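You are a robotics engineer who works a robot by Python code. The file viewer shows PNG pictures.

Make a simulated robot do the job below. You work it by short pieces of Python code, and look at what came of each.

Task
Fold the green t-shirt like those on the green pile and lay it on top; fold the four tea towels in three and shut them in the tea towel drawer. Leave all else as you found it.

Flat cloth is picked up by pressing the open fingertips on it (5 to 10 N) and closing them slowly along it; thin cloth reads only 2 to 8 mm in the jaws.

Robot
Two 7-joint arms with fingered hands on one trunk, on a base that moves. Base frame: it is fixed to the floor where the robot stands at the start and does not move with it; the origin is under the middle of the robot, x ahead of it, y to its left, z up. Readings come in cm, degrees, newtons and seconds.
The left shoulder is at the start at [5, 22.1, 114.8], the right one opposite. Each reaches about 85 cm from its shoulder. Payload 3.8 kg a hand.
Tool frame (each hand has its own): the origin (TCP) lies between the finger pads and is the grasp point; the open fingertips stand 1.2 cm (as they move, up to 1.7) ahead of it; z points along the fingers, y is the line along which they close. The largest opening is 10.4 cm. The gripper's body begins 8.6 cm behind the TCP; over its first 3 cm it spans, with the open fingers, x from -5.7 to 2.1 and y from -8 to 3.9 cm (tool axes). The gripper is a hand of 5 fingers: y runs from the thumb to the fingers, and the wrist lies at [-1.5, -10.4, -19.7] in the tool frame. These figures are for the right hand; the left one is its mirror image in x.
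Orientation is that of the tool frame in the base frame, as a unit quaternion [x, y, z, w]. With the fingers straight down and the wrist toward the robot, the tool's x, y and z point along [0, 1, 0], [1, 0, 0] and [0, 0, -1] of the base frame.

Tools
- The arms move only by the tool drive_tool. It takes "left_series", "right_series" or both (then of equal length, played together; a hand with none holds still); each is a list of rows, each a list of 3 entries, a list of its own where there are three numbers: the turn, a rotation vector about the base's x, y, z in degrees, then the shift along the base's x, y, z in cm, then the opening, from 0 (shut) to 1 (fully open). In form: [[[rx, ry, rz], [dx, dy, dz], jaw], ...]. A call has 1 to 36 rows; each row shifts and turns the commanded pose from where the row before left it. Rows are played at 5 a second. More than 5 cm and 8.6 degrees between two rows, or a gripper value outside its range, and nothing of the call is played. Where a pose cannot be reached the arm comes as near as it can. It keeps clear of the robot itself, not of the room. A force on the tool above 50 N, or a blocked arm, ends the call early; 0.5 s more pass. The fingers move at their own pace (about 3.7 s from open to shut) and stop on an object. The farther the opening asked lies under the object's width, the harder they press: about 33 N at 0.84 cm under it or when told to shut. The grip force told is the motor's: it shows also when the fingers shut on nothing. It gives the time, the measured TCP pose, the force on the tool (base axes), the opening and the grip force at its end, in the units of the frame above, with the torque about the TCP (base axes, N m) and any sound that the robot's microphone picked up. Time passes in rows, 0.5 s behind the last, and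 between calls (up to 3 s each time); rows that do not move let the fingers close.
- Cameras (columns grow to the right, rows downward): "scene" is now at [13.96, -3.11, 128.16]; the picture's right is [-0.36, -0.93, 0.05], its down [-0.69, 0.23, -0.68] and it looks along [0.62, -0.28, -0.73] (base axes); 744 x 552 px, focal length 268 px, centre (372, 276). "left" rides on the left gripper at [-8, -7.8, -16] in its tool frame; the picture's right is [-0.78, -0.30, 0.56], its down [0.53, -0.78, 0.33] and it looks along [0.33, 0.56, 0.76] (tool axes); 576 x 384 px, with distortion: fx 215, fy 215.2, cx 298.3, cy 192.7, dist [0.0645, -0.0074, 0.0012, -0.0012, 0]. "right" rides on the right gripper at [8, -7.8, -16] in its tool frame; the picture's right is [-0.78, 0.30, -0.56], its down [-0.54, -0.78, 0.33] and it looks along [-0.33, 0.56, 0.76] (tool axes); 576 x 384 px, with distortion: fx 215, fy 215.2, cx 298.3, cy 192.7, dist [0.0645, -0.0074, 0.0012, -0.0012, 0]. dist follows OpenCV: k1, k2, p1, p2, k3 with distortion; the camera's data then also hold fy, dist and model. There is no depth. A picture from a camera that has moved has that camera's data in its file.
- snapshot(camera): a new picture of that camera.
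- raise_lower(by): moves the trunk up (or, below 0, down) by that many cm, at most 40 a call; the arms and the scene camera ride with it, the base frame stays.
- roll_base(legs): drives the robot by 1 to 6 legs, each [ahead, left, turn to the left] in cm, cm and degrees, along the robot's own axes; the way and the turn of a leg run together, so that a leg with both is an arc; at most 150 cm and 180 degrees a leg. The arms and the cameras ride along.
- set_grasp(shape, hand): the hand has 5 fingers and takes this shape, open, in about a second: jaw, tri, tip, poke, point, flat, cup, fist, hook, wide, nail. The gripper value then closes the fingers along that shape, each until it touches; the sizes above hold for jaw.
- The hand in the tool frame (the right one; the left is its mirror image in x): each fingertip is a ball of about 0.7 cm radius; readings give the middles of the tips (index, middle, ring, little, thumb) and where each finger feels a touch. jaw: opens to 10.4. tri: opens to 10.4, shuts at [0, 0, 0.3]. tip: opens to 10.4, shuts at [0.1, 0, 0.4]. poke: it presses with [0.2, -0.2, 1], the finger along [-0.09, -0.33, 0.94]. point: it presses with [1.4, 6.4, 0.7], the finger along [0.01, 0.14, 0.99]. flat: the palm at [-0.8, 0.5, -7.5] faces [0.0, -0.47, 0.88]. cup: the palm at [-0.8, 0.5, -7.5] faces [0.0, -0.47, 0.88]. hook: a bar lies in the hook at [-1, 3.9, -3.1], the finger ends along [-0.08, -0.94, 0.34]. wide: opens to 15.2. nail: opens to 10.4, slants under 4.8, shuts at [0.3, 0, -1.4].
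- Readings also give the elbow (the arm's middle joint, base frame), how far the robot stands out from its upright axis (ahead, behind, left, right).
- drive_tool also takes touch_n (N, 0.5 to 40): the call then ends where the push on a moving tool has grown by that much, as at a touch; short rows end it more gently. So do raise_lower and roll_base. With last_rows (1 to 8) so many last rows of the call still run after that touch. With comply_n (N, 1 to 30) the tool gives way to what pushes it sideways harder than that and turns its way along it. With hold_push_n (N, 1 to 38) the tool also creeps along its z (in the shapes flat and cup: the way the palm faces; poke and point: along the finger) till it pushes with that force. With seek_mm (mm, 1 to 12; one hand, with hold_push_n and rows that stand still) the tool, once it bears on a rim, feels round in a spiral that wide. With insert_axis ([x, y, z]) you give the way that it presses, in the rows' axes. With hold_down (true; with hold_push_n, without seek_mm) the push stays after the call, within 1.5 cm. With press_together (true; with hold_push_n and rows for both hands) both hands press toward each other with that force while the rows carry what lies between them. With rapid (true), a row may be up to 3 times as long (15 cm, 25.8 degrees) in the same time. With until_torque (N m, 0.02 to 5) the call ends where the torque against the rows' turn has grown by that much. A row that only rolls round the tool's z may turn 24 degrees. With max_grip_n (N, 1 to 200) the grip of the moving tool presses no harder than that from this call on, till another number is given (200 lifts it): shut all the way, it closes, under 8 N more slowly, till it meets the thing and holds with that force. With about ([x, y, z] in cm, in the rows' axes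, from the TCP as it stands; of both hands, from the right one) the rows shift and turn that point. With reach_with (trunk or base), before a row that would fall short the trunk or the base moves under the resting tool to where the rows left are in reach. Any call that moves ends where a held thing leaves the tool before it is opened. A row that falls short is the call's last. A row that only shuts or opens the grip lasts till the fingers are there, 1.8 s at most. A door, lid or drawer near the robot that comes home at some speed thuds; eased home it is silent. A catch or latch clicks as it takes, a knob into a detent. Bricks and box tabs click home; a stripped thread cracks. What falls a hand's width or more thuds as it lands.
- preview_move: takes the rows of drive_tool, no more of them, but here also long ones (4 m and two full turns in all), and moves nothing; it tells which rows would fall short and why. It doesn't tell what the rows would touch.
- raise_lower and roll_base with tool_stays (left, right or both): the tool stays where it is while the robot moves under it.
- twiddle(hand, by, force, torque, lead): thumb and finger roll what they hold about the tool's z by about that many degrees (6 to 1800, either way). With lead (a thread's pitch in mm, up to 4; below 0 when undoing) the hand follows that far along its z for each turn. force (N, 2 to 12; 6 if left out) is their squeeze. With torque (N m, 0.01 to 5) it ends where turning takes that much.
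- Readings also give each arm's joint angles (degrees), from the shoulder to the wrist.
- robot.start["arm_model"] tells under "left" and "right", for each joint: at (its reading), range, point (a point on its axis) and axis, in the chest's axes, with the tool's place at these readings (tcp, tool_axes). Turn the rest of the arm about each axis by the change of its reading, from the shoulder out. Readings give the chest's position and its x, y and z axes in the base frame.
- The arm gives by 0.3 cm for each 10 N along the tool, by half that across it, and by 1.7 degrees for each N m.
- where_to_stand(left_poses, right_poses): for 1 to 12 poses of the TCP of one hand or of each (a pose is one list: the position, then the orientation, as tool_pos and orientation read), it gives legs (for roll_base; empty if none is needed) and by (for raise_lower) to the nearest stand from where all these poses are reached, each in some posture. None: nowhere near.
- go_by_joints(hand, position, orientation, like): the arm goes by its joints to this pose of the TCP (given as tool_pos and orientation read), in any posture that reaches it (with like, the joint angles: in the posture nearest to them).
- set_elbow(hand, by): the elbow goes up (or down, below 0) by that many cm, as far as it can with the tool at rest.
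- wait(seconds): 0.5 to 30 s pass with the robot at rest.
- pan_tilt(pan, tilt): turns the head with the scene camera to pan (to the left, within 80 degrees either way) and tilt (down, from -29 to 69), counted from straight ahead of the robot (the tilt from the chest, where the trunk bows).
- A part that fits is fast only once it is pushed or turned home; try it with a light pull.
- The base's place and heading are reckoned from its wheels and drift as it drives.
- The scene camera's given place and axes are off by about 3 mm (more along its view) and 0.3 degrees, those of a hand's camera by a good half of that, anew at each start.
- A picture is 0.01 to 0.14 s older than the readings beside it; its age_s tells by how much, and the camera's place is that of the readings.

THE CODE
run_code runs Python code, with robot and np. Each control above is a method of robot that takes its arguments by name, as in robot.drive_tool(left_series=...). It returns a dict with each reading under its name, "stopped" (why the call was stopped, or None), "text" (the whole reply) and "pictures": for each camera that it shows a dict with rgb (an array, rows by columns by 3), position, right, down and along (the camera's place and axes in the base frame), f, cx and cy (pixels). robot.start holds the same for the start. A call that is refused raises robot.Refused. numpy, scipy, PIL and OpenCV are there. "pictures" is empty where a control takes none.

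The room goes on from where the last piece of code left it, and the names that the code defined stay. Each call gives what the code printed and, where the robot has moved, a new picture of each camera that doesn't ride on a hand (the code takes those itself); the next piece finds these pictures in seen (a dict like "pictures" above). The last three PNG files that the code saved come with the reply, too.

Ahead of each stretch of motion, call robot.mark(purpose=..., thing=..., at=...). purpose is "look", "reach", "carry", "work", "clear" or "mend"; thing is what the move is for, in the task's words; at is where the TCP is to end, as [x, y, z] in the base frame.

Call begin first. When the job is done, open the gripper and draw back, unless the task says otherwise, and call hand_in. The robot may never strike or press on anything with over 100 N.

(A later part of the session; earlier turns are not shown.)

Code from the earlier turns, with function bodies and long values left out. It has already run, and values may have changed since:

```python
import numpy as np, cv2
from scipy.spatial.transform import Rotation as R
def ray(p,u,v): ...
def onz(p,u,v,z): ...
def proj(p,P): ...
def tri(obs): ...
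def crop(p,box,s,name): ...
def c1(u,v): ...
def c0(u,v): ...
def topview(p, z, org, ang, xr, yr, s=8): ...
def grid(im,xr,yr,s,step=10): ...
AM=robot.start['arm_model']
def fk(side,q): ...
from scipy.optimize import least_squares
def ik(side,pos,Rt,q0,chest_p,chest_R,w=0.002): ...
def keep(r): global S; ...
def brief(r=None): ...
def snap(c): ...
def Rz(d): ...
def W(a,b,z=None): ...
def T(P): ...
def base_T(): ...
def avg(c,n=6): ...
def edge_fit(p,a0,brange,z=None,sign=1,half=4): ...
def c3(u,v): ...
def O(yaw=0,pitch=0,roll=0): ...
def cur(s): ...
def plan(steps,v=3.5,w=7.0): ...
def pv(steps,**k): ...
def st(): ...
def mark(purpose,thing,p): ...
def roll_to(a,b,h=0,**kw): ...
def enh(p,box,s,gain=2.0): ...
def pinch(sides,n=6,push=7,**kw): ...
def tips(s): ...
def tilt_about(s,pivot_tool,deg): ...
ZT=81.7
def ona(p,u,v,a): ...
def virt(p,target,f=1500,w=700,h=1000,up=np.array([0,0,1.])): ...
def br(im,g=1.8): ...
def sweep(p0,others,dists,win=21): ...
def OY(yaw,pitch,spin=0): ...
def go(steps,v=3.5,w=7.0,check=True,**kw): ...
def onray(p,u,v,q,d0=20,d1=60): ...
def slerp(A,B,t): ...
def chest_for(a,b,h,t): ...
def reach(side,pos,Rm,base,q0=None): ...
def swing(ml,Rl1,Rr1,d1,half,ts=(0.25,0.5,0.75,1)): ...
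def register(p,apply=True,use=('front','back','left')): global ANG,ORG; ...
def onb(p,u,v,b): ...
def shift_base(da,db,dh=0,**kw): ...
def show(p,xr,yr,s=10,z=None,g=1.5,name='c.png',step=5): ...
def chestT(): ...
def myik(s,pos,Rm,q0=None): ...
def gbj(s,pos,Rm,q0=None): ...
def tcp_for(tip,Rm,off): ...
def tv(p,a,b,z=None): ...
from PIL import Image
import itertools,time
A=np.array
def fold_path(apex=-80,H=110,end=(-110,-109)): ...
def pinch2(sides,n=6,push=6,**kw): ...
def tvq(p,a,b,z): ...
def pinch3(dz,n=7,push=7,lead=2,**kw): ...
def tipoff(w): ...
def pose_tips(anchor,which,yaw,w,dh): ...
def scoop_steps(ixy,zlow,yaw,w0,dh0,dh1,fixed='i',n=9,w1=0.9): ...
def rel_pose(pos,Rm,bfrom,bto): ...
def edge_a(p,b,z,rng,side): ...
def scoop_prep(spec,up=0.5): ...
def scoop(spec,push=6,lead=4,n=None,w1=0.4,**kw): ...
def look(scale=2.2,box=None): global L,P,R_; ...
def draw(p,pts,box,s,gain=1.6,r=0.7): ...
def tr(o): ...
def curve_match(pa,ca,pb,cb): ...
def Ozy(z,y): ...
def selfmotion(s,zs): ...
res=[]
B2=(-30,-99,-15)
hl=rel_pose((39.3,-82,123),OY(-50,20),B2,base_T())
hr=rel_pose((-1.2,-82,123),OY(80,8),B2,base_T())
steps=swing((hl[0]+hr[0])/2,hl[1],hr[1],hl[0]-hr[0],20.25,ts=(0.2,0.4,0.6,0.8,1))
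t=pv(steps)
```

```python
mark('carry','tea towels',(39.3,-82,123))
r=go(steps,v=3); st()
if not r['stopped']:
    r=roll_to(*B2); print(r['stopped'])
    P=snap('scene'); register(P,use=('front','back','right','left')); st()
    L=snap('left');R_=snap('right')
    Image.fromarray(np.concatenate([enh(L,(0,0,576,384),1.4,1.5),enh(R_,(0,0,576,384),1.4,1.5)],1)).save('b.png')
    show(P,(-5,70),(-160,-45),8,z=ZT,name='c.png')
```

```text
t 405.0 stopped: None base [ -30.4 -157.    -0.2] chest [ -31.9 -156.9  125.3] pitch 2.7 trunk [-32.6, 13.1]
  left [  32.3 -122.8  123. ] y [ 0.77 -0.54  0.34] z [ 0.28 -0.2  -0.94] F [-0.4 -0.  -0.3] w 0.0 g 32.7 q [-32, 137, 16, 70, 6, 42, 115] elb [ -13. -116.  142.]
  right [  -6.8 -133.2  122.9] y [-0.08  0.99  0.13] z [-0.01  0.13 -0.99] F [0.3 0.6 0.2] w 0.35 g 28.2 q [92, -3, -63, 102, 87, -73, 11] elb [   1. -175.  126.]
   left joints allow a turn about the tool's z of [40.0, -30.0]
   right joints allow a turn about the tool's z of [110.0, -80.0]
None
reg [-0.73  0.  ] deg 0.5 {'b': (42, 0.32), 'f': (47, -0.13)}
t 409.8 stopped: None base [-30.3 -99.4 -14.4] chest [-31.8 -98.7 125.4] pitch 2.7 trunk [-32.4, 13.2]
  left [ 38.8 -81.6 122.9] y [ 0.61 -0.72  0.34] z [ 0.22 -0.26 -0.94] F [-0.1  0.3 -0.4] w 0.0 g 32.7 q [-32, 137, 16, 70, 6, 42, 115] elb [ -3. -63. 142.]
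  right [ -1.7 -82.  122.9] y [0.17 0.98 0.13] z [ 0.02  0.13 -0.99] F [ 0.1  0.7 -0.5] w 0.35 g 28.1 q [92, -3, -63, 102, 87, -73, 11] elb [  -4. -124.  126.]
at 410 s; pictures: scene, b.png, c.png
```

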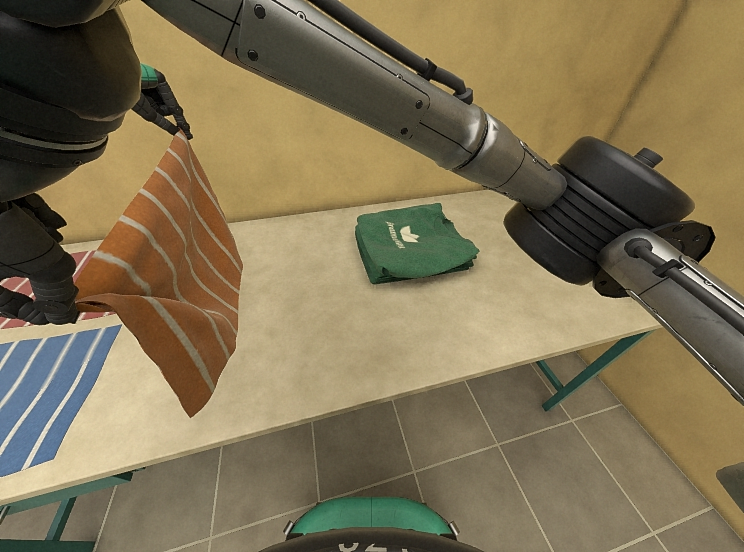

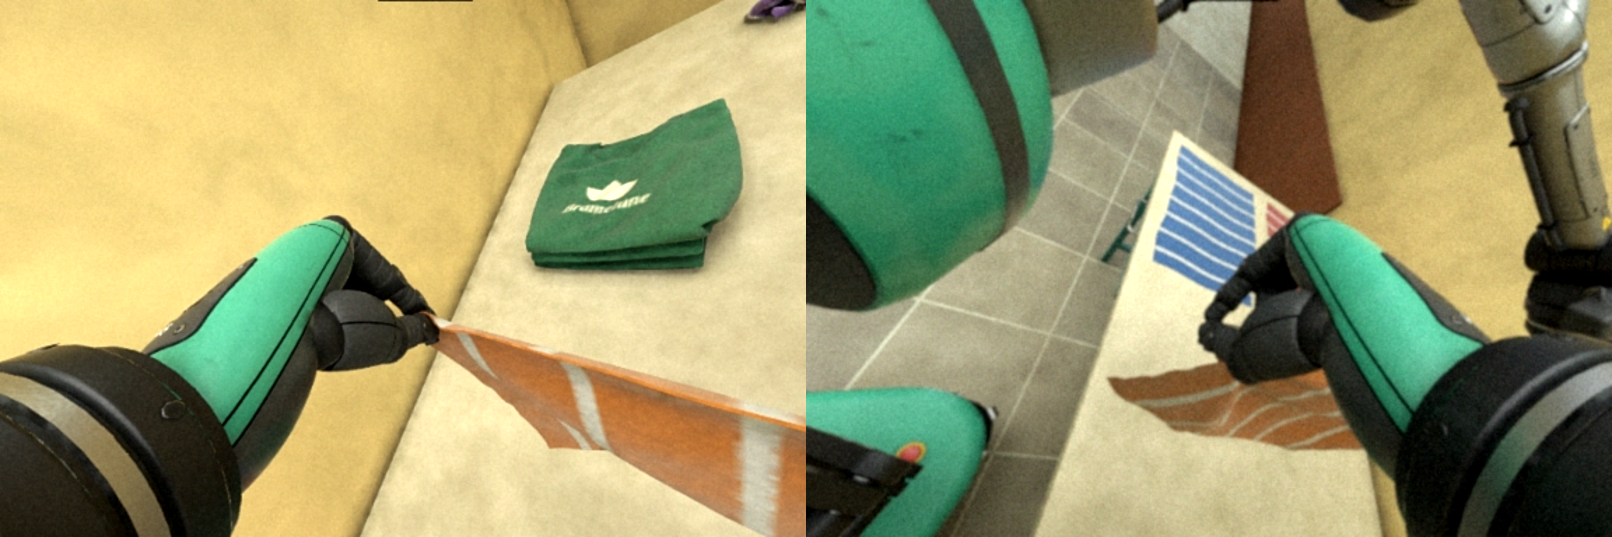

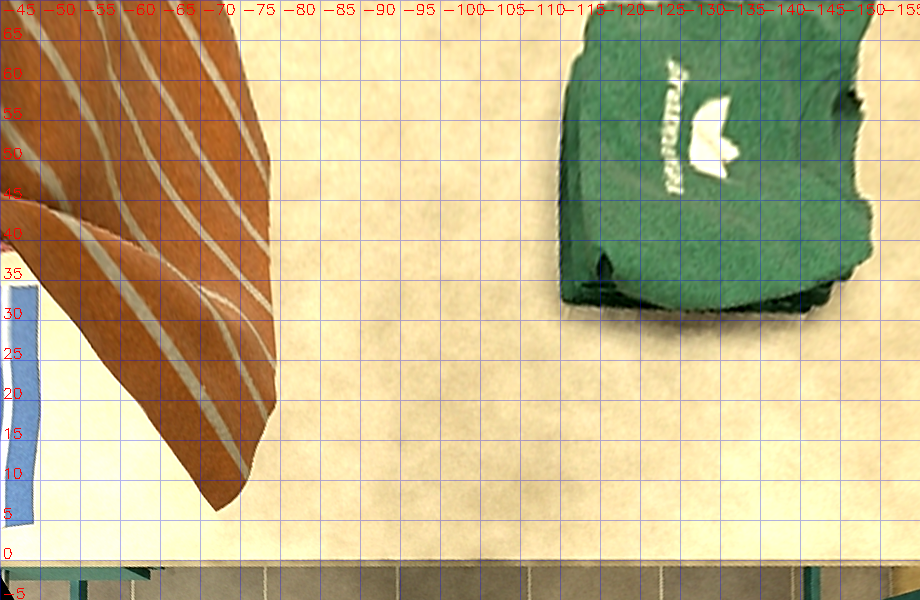

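```python
ORG=W(0,1.1); st()
def lay(dz):
    return [dict(l=(A([39.6,-81,111.5+dz]),OY(-50,18),None),r=(A([-1.4,-81,111.5+dz]),OY(85,8),None),v=2.5),
       dict(l=(A([39.6,-90,104.5+dz]),OY(-52,16),None),r=(A([-1.4,-90,104.5+dz]),OY(88,12),None),v=2.5),
       dict(l=(A([39.6,-103,93+dz]),OY(-55,12),None),r=(A([-1.4,-103,93+dz]),OY(92,20),None),v=2.5),
       dict(l=(A([39.6,-111,85+dz]),OY(-55,8),None),r=(A([-1.4,-111,85+dz]),OY(95,28),None),v=2.0)]
t=pv(lay(0)); t=pv(lay(6))
selfmotion('left',range(140,104,-6))
```

```text
t 409.8 stopped: None base [ -30.3 -100.5  -14.4] chest [-31.8 -99.8 125.4] pitch 2.7 trunk [-32.4, 13.2]
  left [ 38.8 -82.7 122.9] y [ 0.61 -0.72  0.34] z [ 0.22 -0.26 -0.94] F [-0.1  0.3 -0.4] w 0.0 g 32.7 q [-32, 137, 16, 70, 6, 42, 115] elb [ -3. -65. 142.]
  right [ -1.7 -83.1 122.9] y [0.17 0.98 0.13] z [ 0.02  0.13 -0.99] F [ 0.1  0.7 -0.5] w 0.35 g 28.1 q [92, -3, -63, 102, 87, -73, 11] elb [  -4. -126.  126.]
23 rows: left hand would fall short: row 14, 15, 16, 17, 18, 19, 20, 21, 22, 23 (row 14: joint 1, 2 at its end (1 is at the shoulder); short by 2.7 cm and 1.0 degrees; the last pose is in reach with the trunk moved by -10.0 cm; with reach_with the robot looks for a place from which the rows are in reach)
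left fingertips at the last pose, as now bent (base frame): [[95.6, -125.2, 84.7], [95.6, -123.2, 90.9], [96.8, -122.1, 91.5], [97.8, -121.4, 92.0], [95.3, -124.3, 84.7]]
right fingertips at the last pose, as now bent (base frame): [[54.2, -120.1, 85.1], [55.2, -123.7, 90.0], [56.9, -124.2, 90.6], [58.1, -124.7, 90.9], [54.3, -121.4, 84.5]]
21 rows: left hand would fall short: row 13, 14, 15, 16, 17, 18, 19, 20, 21 (row 13: joint 1, 2 at its end (1 is at the shoulder); short by 1.3 cm and 0.0 degrees; another posture of the arm reaches the last pose; with reach_with the robot looks for a place from which the rows are in reach)
left fingertips at the last pose, as now bent (base frame): [[95.6, -125.2, 90.6], [95.6, -123.2, 96.8], [96.9, -122.1, 97.5], [97.8, -121.4, 98.0], [95.4, -124.3, 90.7]]
right fingertips at the last pose, as now bent (base frame): [[54.2, -120.1, 91.1], [55.2, -123.7, 96.0], [56.9, -124.2, 96.6], [58.1, -124.6, 96.9], [54.3, -121.3, 90.5]]
140 [-35 133  23  70  -5  41 121] 0.0
134 [-51 121  57  70 -40  47 140] 0.01
128 [-66 118  81  70 -55  52 146] 0.79
122 [-66 117  81  71 -56  51 146] 2.57
116 [-66 117  81  72 -56  51 146] 4.36
110 [-66 116  81  73 -56  51 147] 6.15
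at 411 s; pictures: scene
```

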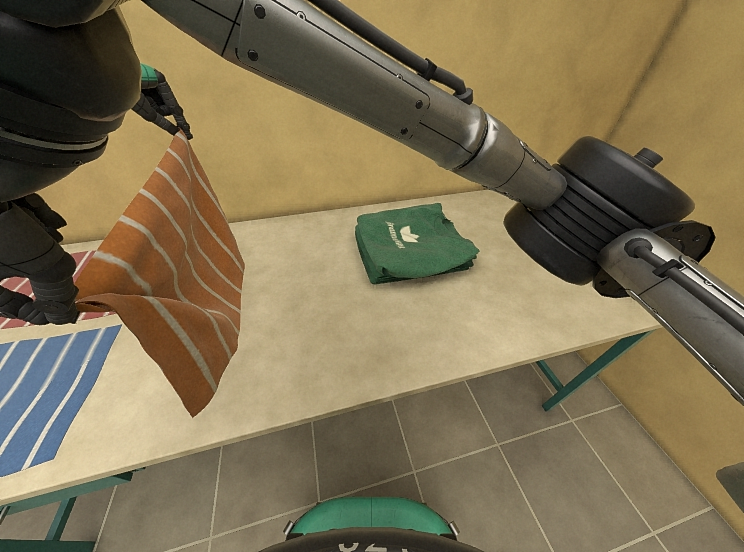

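```python
mark('carry','tea towels',(39.6,-111,85))
keep(robot.raise_lower(by=-11)); st()
t=pv(lay(0)[1:])
P=snap('scene');R_=snap('right')
Image.fromarray(enh(R_,(0,0,576,384),2,1.5)).save('b.png')
```

```text
t 412.6 stopped: None base [ -30.3 -100.5  -14.4] chest [ -29.  -100.7  114.2] pitch 8.8 trunk [-21.4, 24.2]
  left [ 38.7 -82.8 112.1] y [ 0.61 -0.71  0.34] z [ 0.23 -0.26 -0.94] F [-0.5  0.1 -0.3] w 0.0 g 33.3 q [-17, 138, 6, 79, 12, 40, 111] elb [ -3. -65. 132.]
  right [ -1.9 -83.2 112.1] y [0.17 0.98 0.13] z [ 0.03  0.13 -0.99] F [ 0.2  0.8 -0.8] w 0.35 g 28.4 q [91, -10, -57, 106, 78, -82, 15] elb [  -1. -123.  111.]
18 rows: left hand would fall short: row 14, 15, 16, 17, 18 (row 14: joint 1, 2 at its end (1 is at the shoulder); short by 1.2 cm and 0.0 degrees; another posture of the arm reaches the last pose; with reach_with the robot looks for a place from which the rows are in reach)
left fingertips at the last pose, as now bent (base frame): [[95.8, -125.2, 84.5], [95.8, -123.1, 90.7], [97.0, -122.1, 91.3], [98.0, -121.3, 91.8], [95.5, -124.3, 84.5]]
right fingertips at the last pose, as now bent (base frame): [[54.4, -120.1, 84.9], [55.4, -123.7, 89.9], [57.1, -124.2, 90.4], [58.3, -124.6, 90.7], [54.5, -121.3, 84.3]]
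at 413 s; pictures: scene, b.png
```

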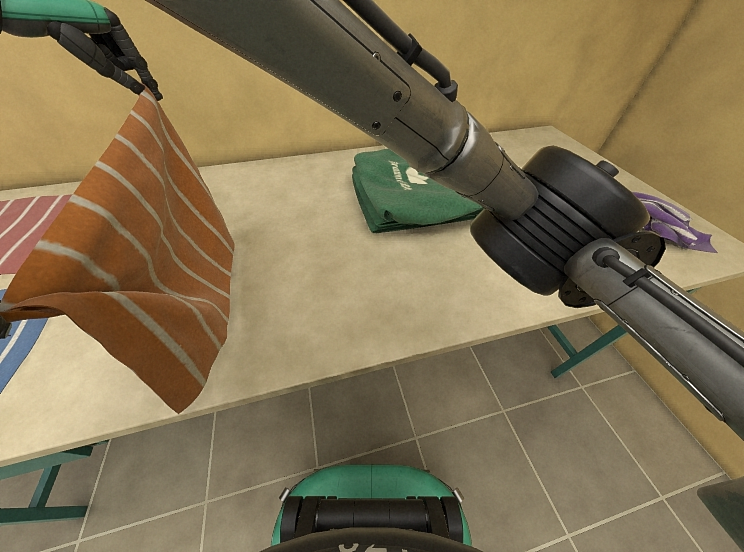

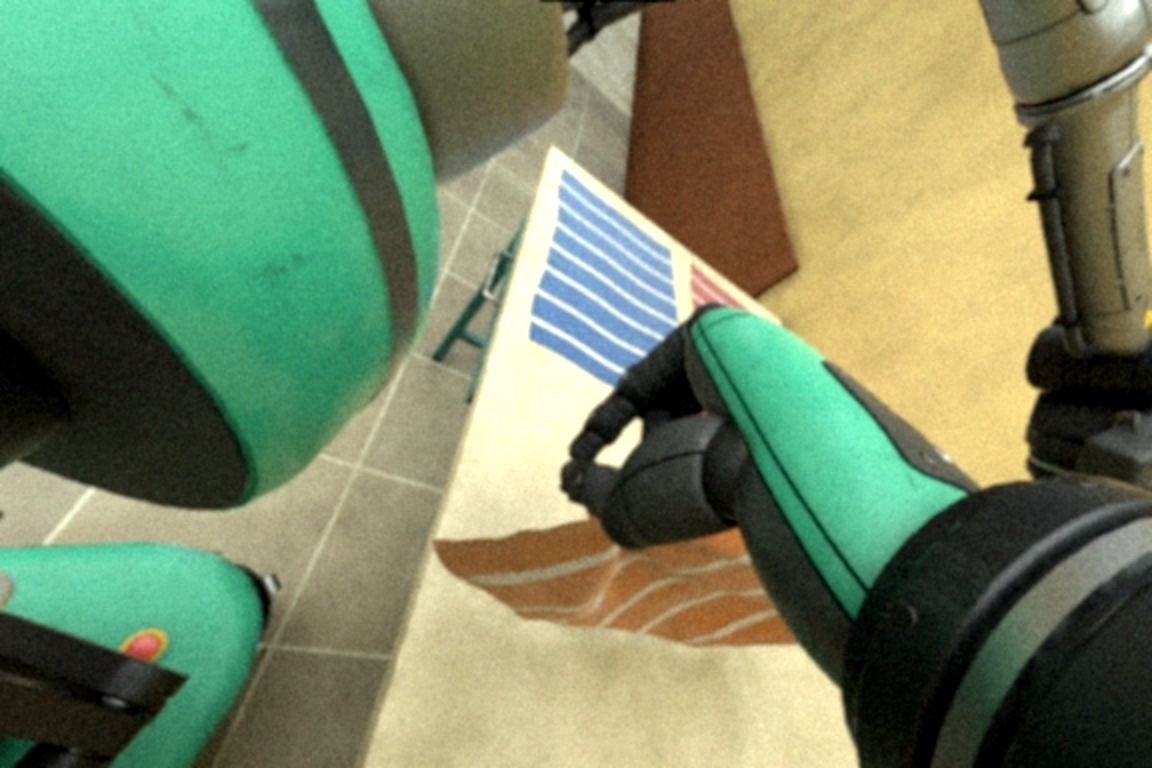

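```python
steps=[dict(l=(A([39.3,-79,110.3]),OY(-50,18),None),r=(A([-1.8,-79,110.3]),OY(84,8),None),v=2.0),
       dict(l=(A([39.3,-88,103.5]),OY(-52,16),None),r=(A([-1.8,-88,103.5]),OY(88,12),None),v=2.5),
       dict(l=(A([39.3,-101,93]),OY(-55,12),None),r=(A([-1.8,-101,93]),OY(95,25),None),v=2.5)]
r=go(steps)
keep(robot.raise_lower(by=-7.5)); st()
P=snap('scene');R_=snap('right');L=snap('left')
Image.fromarray(np.concatenate([enh(L,(0,0,576,384),1.4,1.5),enh(R_,(0,0,576,384),1.4,1.5)],1)).save('b.png')
show(P,(-8,60),(-125,-55),12,z=ZT+0.2,name='c.png')
```

```text
t 418.7 stopped: None base [ -30.3 -100.5  -14.4] chest [ -26.  -101.4  106. ] pitch 15.0 trunk [-13.9, 31.7]
  left [  39.3 -101.1   85.6] y [ 0.56 -0.8   0.21] z [ 0.12 -0.18 -0.98] F [-0.3  0.3 -0.3] w 0.0 g 32.8 q [-39, 147, 28, 85, -2, 17, 121] elb [  8. -72. 118.]
  right [  -1.8 -101.1   85.5] y [-0.08  0.9   0.42] z [-0.04  0.42 -0.91] F [ 0.1  1.2 -0.4] w 0.34 g 28.1 q [50, 37, -50, 133, 94, -64, -36] elb [ -16. -143.   86.]
at 419 s; pictures: scene, b.png, c.png
```

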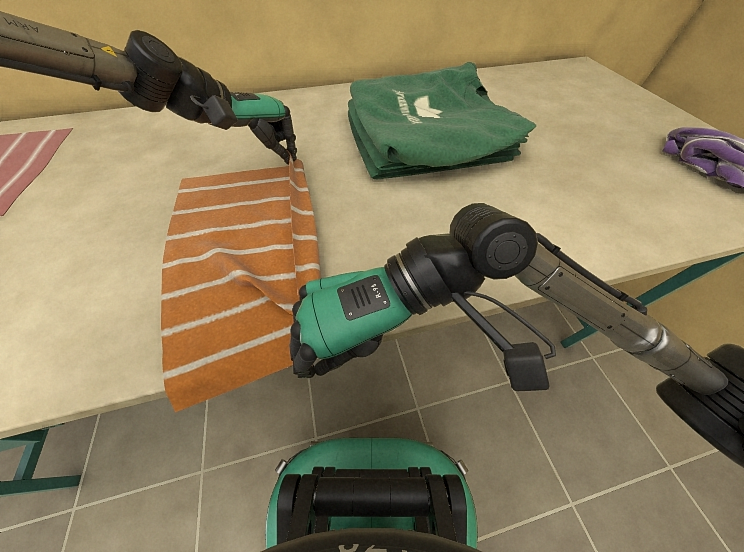

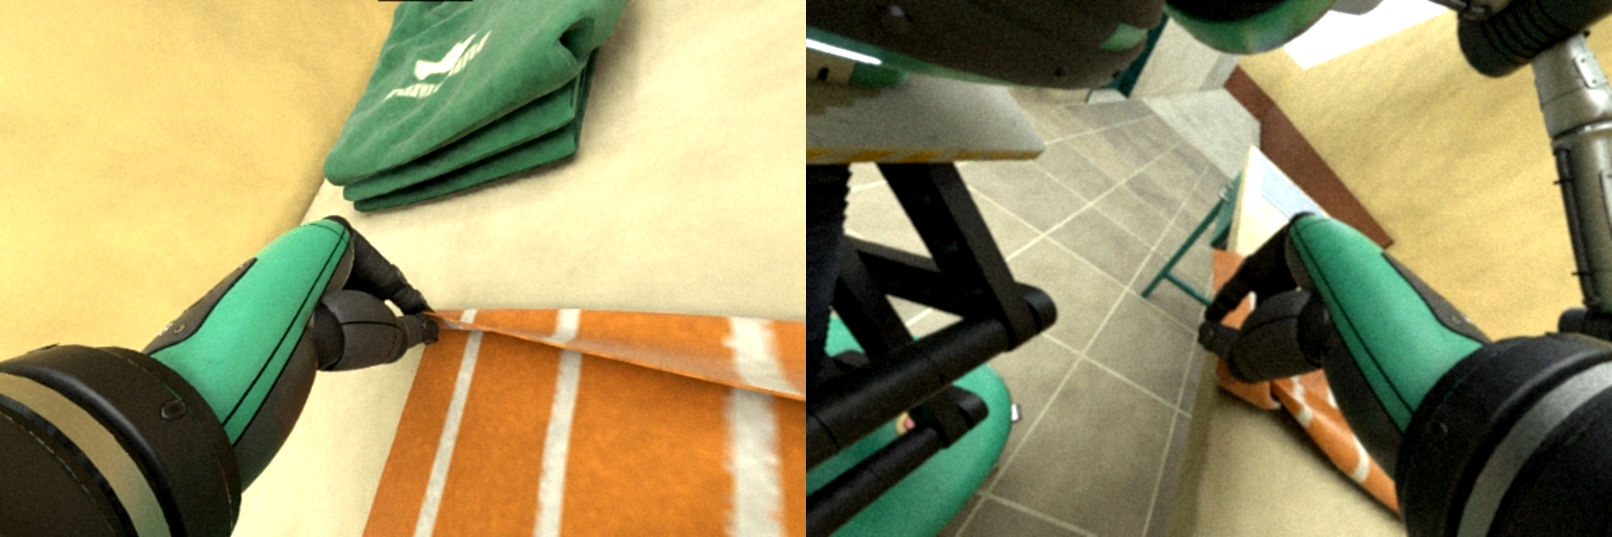

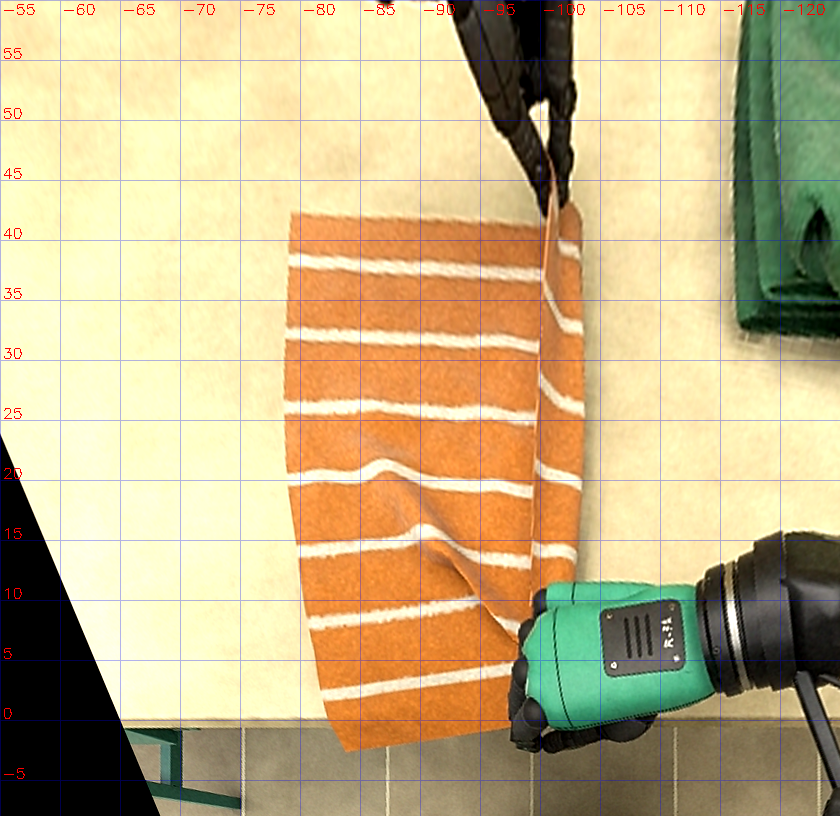

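```python
r=shift_base(0,-11); print(r['stopped']); st()
P=avg('scene',2);R_=snap('right');L=snap('left')
Image.fromarray(np.concatenate([enh(L,(0,0,576,384),1.4,1.5),enh(R_,(0,0,576,384),1.4,1.5)],1)).save('b.png')
show(P,(-8,60),(-125,-65),12,z=ZT+0.2,name='c.png')
```

```text
None
t 420.8 stopped: None base [ -30.2 -111.5  -14.8] chest [ -25.9 -112.4  106. ] pitch 15.0 trunk [-14.0, 31.7]
  left [  39.3 -112.    85.4] y [ 0.56 -0.8   0.21] z [ 0.12 -0.17 -0.98] F [-0.2  0.4  0. ] w 0.0 g 32.8 q [-39, 147, 28, 85, -2, 17, 121] elb [  8. -83. 118.]
  right [  -1.7 -112.    85.3] y [-0.08  0.9   0.42] z [-0.04  0.42 -0.91] F [ 0.6  0.9 -0.1] w 0.34 g 27.7 q [50, 37, -50, 133, 93, -64, -36] elb [ -16. -154.   86.]
at 421 s; pictures: scene, b.png, c.png
```

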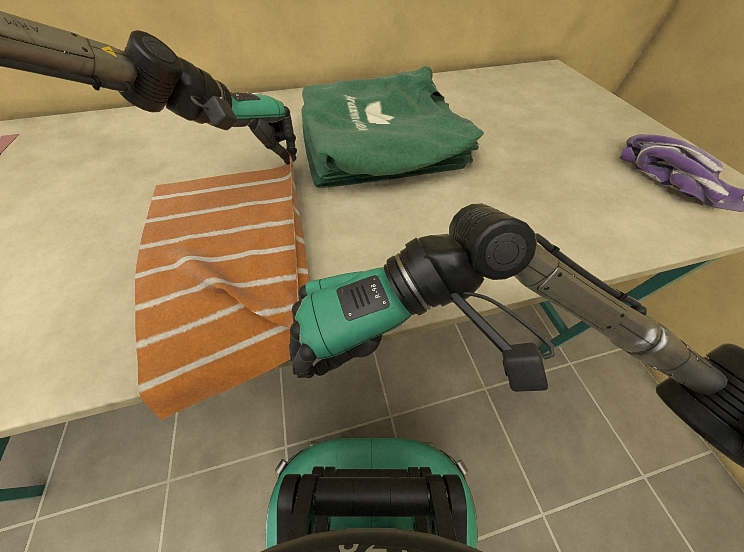

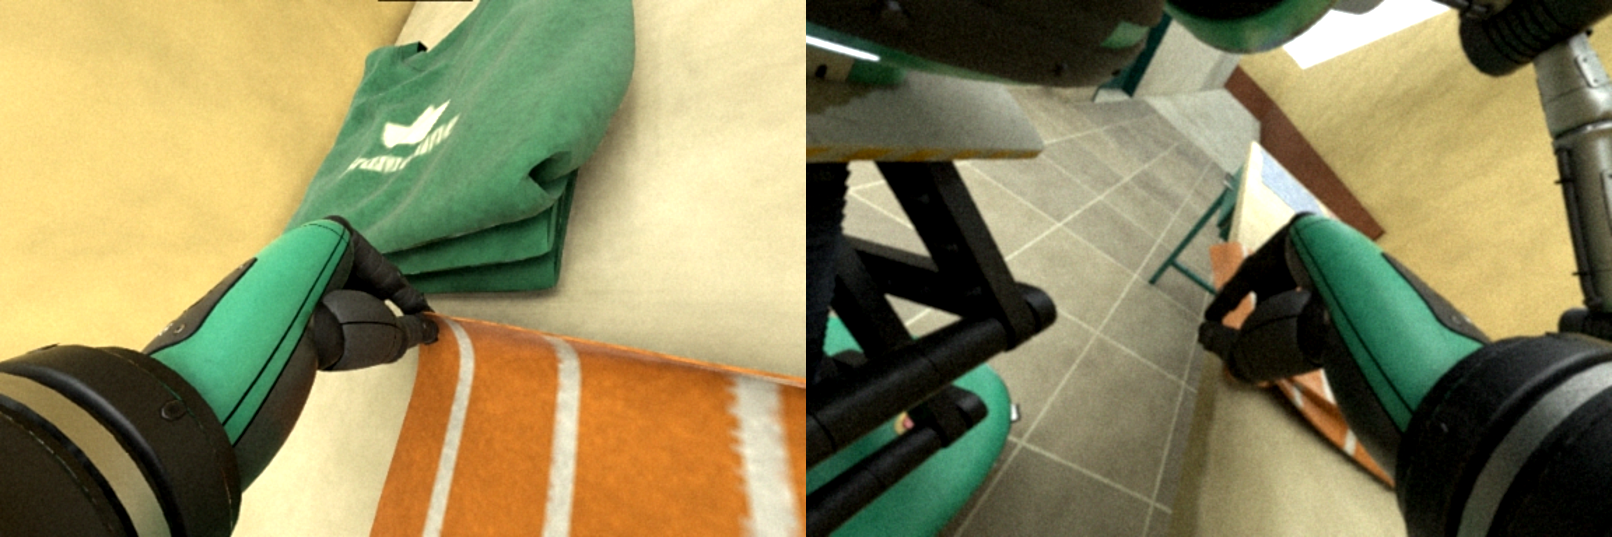

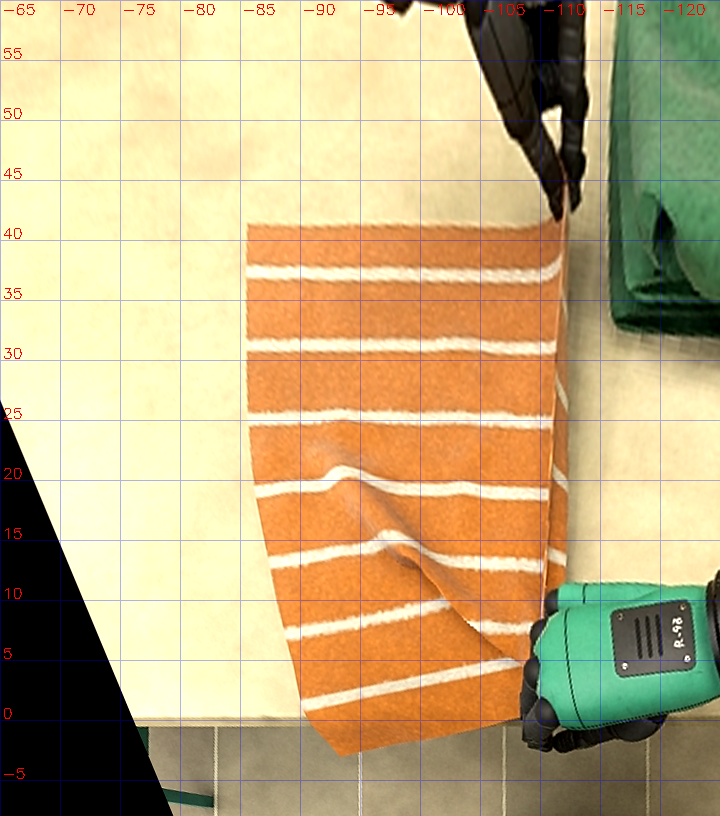

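```python
mark('clear','tea towels',(-2,-121,95))
r=go([dict(r=(A([-1.7,-113.5,84.8]),None,0.3),n=4),dict(r=(A([-2.5,-118,89]),OY(88,20),0.45),v=2.5),dict(r=(A([-2,-122,95]),OY(75,15),0.45),v=3)]); st()
P=avg('scene',3);R_=avg('right',3)
Image.fromarray(np.concatenate([enh(P,(120,150,360,430),3,1.4),enh(R_,(130,30,410,310),3,1.5)],1)).save('b.png')
show(P,(-8,50),(-125,-75),14,z=ZT+0.2,name='c.png')
```

```text
Traceback (most recent call last):
  File "code149", line 2, in <module>
    r=go([dict(r=(A([-1.7,-113.5,84.8]),None,0.3),n=4),dict(r=(A([-2.5,-118,89]),OY(88,20),0.45),v=2.5),dict(r=(A([-2,-122,95]),OY(75,15),0.45),v=3)]); st()
  File "code33", line 10, in go
    if 'every row is in reach' not in t: raise RuntimeError(t[:700])
                                         ^^^^^^^^^^^^^^^^^^^^^^^^^^^
RuntimeError: right hand would fall short: row 9, 10 (row 9: joint 4 at its end (1 is at the shoulder); short by 2.1 cm and 4.0 degrees; the last pose is in reach with the trunk moved by 5.0 cm; with reach_with the robot looks for a place from which the rows are in reach)
right fingertips at the last pose, as now bent (base frame): [[53.1, -131.0, 94.9], [53.1, -133.6, 100.5], [54.5, -134.5, 101.1], [55.5, -135.2, 101.6], [52.6, -132.2, 94.6]]
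at 421 s; pictures: scene
```

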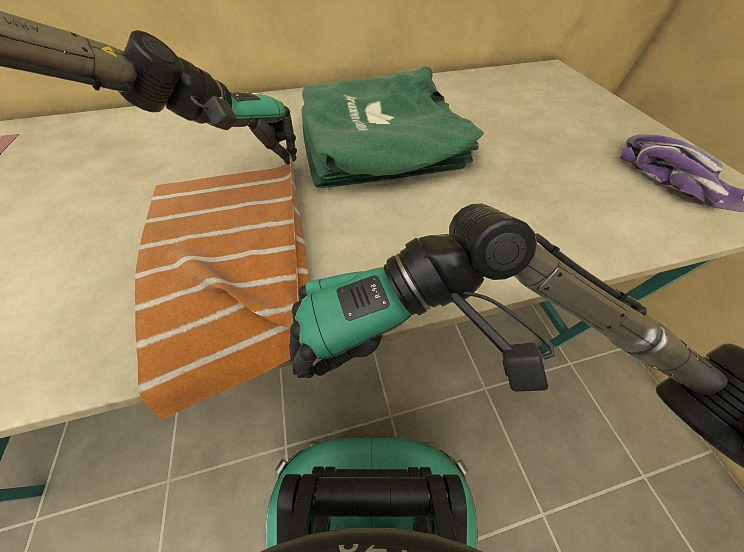

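```python
mark('clear','tea towels',(-2,-116,99))
keep(robot.raise_lower(by=-1.5))
r=go([dict(r=(A([-1.9,-114.5,84.0]),None,0.0),n=2),dict(r=(A([-2.0,-116,84.2]),None,0.3),l=(None,None,0.12),n=3),dict(r=(None,None,0.35),l=(None,None,0.15),n=1)])
keep(robot.raise_lower(by=16)); st()
P=avg('scene',3);R_=avg('right',3);L=avg('left',3)
Image.fromarray(np.concatenate([enh(P,(140,190,380,470),3,1.4),enh(R_,(130,104,410,384),3,1.5)],1)).save('b.png')
ims=[show(p,(-8,50),(-122,-78),12,z=ZT+0.2,name=None) for p in (P,L,R_)]
Image.fromarray(np.concatenate(ims,1)).save('c.png')
```

```text
t 425.9 stopped: None base [ -30.2 -111.4  -14.8] chest [ -30.9 -111.1  121.4] pitch 4.5 trunk [-28.5, 17.2]
  left [  39.4 -112.    99.7] y [ 0.56 -0.8   0.21] z [ 0.12 -0.17 -0.98] F [0.4 0.3 0. ] w 1.78 g 0.0 q [-66, 147, 46, 68, -24, 24, 134] elb [  6. -83. 128.]
  right [  -1.8 -116.   100. ] y [-0.08  0.9   0.42] z [-0.04  0.42 -0.91] F [-0.8  0.7 -0.4] w 3.56 g 0.0 q [34, 36, -39, 123, 99, -74, -48] elb [ -23. -152.  101.]
at 426 s; pictures: scene, b.png, c.png
```

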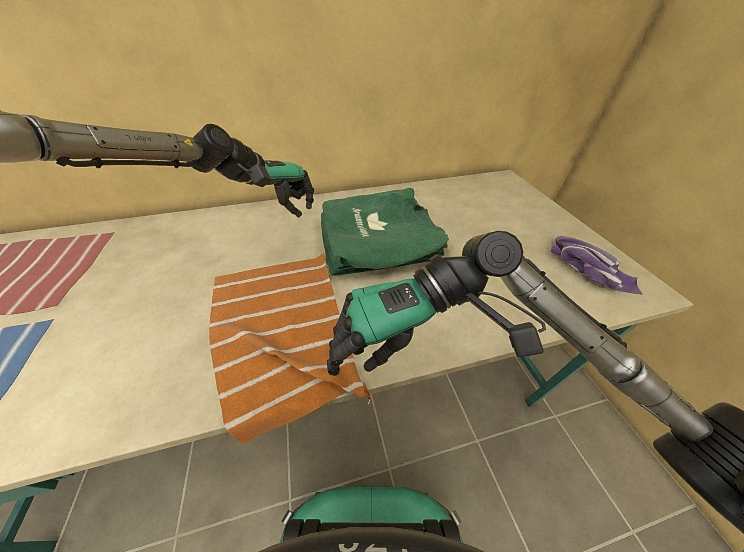

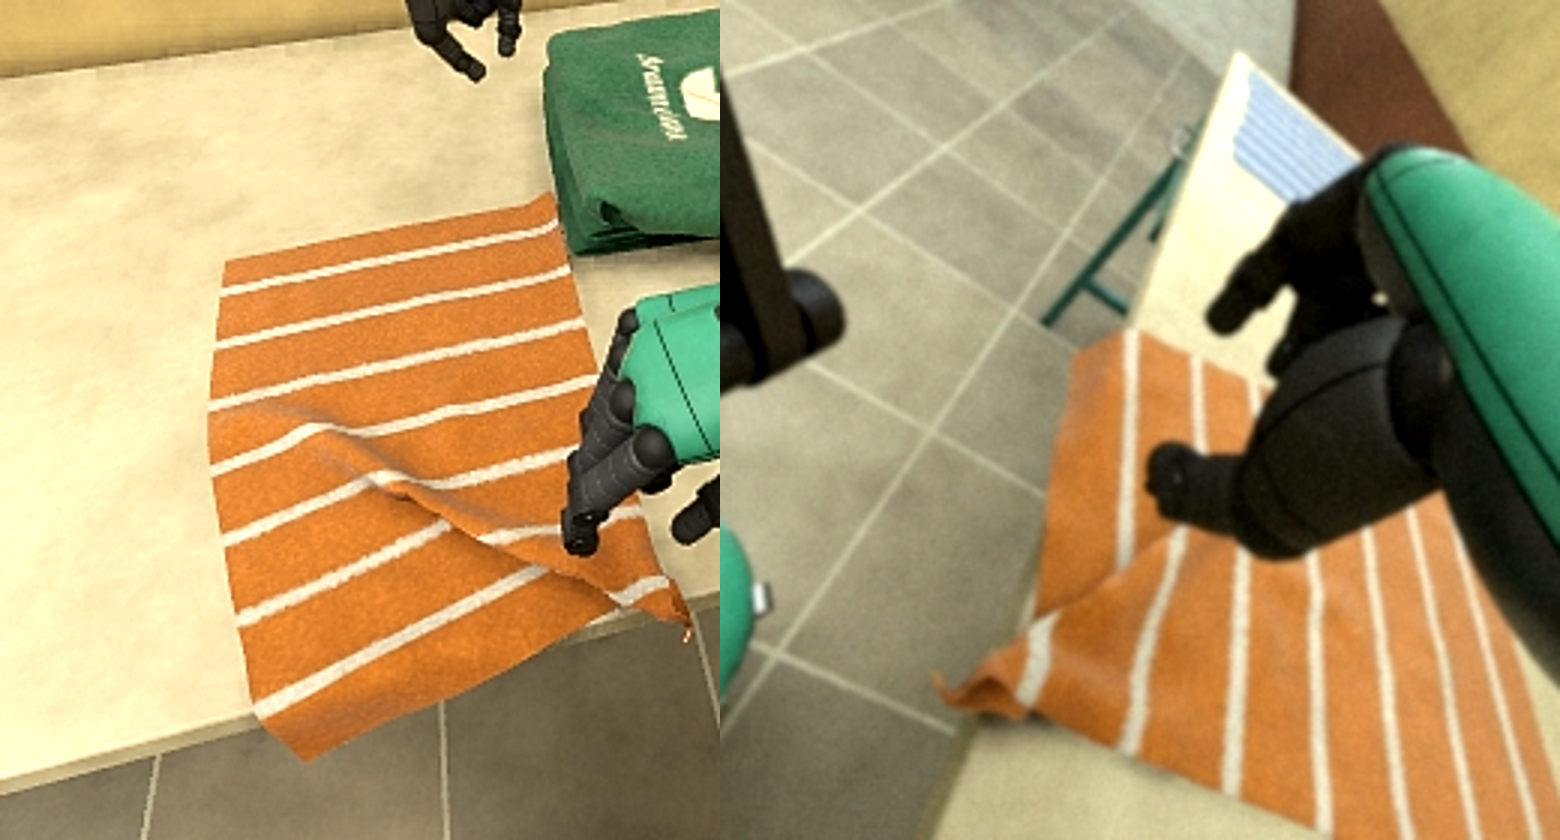

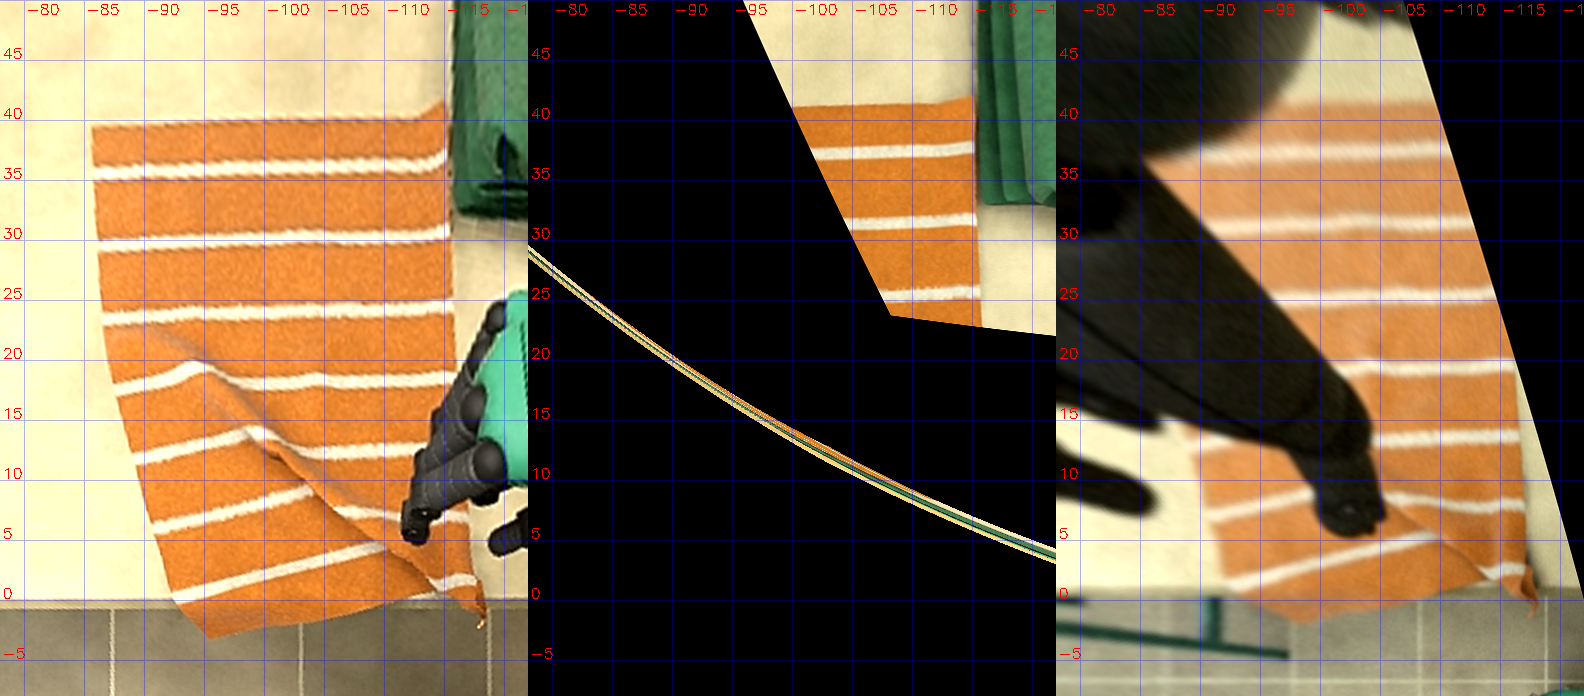

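```python
mark('reach','tea towels',(-6,-95,88))
keep(robot.raise_lower(by=7))
r=roll_to(-42,-102,0); print(r['stopped'])
P=avg('scene',3); register(P,use=('front','back','left')); st()
r=gbj('left',A([-3,-92,97]),OY(-15,40),q0=[0,35,-30,120,20,-60,20]); st()
P=avg('scene',3);R_=avg('right',3);L=avg('left',3)
ims=[show(p,(-8,50),(-122,-78),12,z=ZT+0.2,name=None) for p in (P,L,R_)]
Image.fromarray(np.concatenate(ims,1)).save('c.png')
```

```text
None
reg [-0.09 -0.44] deg -0.31 {'l': (21, -0.0), 'b': (60, 0.04), 'f': (47, -0.64)}
t 429.4 stopped: None base [-4.170e+01 -1.015e+02  1.000e-01] chest [ -43.9 -101.6  128.4] pitch 1.7 trunk [-35.5, 10.2]
  left [ 25.4 -84.9 109.8] y [ 0.73 -0.64  0.24] z [ 0.2  -0.14 -0.97] F [ 0.4  0.4 -0.1] w 1.78 g 0.1 q [-66, 147, 47, 67, -26, 25, 135] elb [-15. -65. 136.]
  right [-13.1 -99.1 107.1] y [-0.3   0.85  0.42] z [-0.14  0.4  -0.91] F [-0.3  0.6 -0.9] w 3.56 g 0.1 q [31, 33, -38, 120, 98, -77, -49] elb [ -25. -138.  107.]
like [-32.  14. -16. 135. -13. -23.  16.] 0.0 elbow [-53. -73. 103.]
t 434.0 stopped: None base [-4.170e+01 -1.016e+02  1.000e-01] chest [ -43.9 -101.6  128.4] pitch 1.7 trunk [-35.5, 10.2]
  left [ -3. -92.  97.] y [ 0.74 -0.2   0.65] z [ 0.62 -0.17 -0.76] F [ 0.6  0.2 -0.2] w 1.78 g 0.0 q [-32, 14, -16, 135, -14, -23, 16] elb [-53. -73. 103.]
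  right [-13.1 -99.1 107.1] y [-0.3   0.85  0.42] z [-0.14  0.4  -0.91] F [-0.5  1.  -0.3] w 3.56 g 0.0 q [31, 33, -38, 120, 98, -77, -49] elb [ -25. -138.  107.]
at 434 s; pictures: scene, c.png
```

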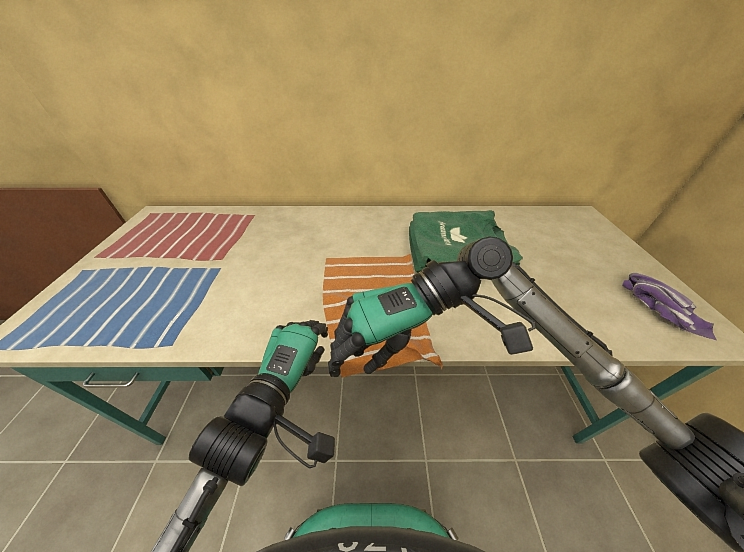

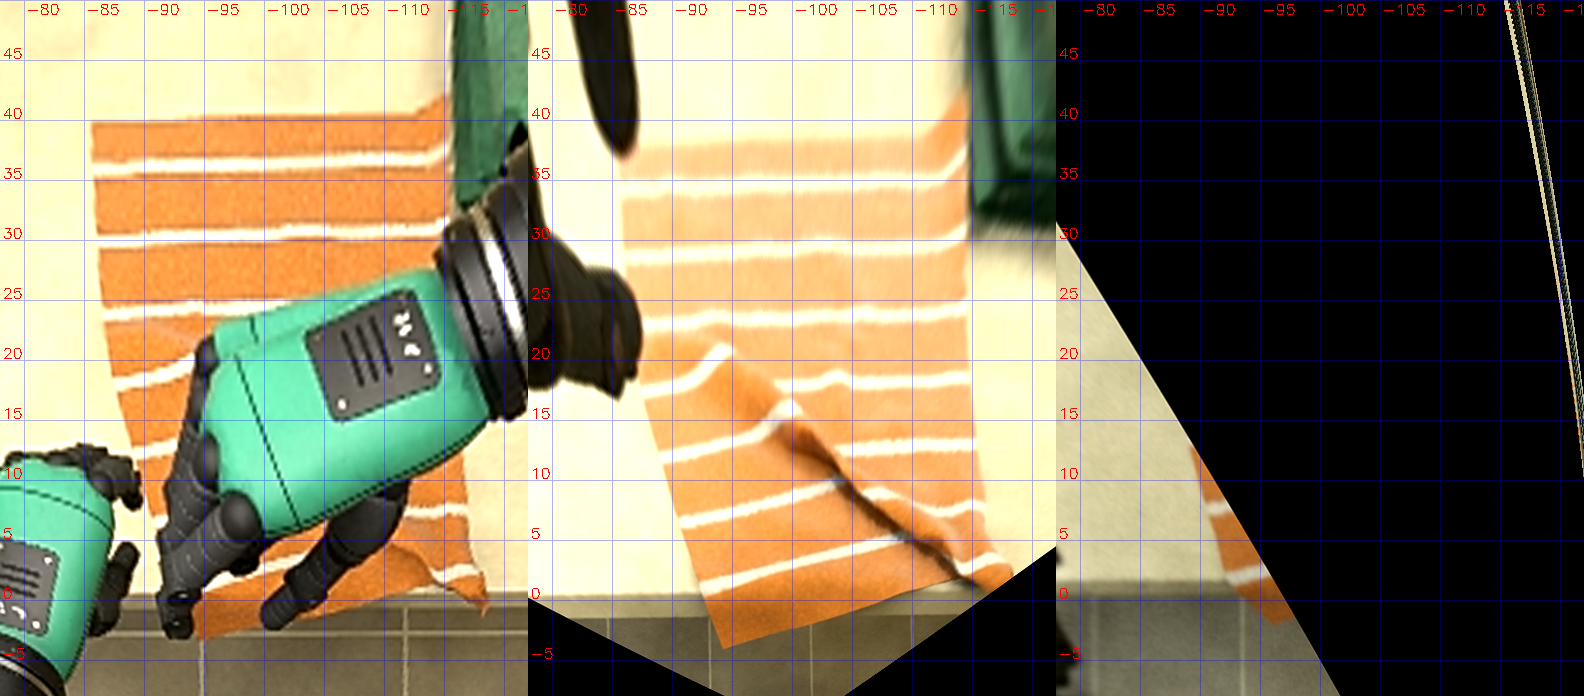

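```python
r=go([dict(l=(A([-6,-94,88]),OY(-8,48),0.32),r=(A([2,-112,98]),OY(50,15),0.3),v=3.5),dict(l=(A([-5,-95.3,82.5]),OY(-5,50),0.32),r=(A([13,-112,88]),OY(35,5),0.25),v=3)]); st(); print(tips('left').round(1)[[0,4]])
P=avg('scene',3);R_=avg('right',3);L=avg('left',3)
Image.fromarray(np.concatenate([draw(L,tips('left')[[0,4]],(220,100,460,320),3.6,1.5),enh(P,(290,300,470,400),792/100,1.4)[:,:1000]],1)).save('b.png')
ims=[show(p,(-8,22),(-122,-86),16,z=ZT+0.4,name=None,step=2) for p in (P,L,R_)]
Image.fromarray(np.concatenate(ims,1)).save('c.png')
```

```text
t 438.2 stopped: None base [-4.170e+01 -1.016e+02  1.000e-01] chest [ -44.  -101.6  128.3] pitch 1.7 trunk [-35.5, 10.2]
  left [ -5.  -95.4  82.5] y [ 0.65 -0.06  0.76] z [ 0.76 -0.07 -0.65] F [ 0.5  0.3 -0.1] w 3.4 g 0.1 q [-22, 18, -38, 99, -111, -39, 118] elb [-49. -72. 101.]
  right [  12.9 -112.    88. ] y [0.82 0.57 0.09] z [ 0.07  0.05 -1.  ] F [-0.7  0.5 -0.8] w 2.63 g 0.0 q [30, 27, -37, 88, 41, -54, -5] elb [ -25. -136.  106.]
   left joints allow a turn about the tool's z of [310.0, -10.0]
   right joints allow a turn about the tool's z of [150.0, -90.0]
[[ -3.2 -95.5  83.9]
 [ -6.3 -95.3  80.4]]
at 438 s; pictures: scene, b.png, c.png
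```

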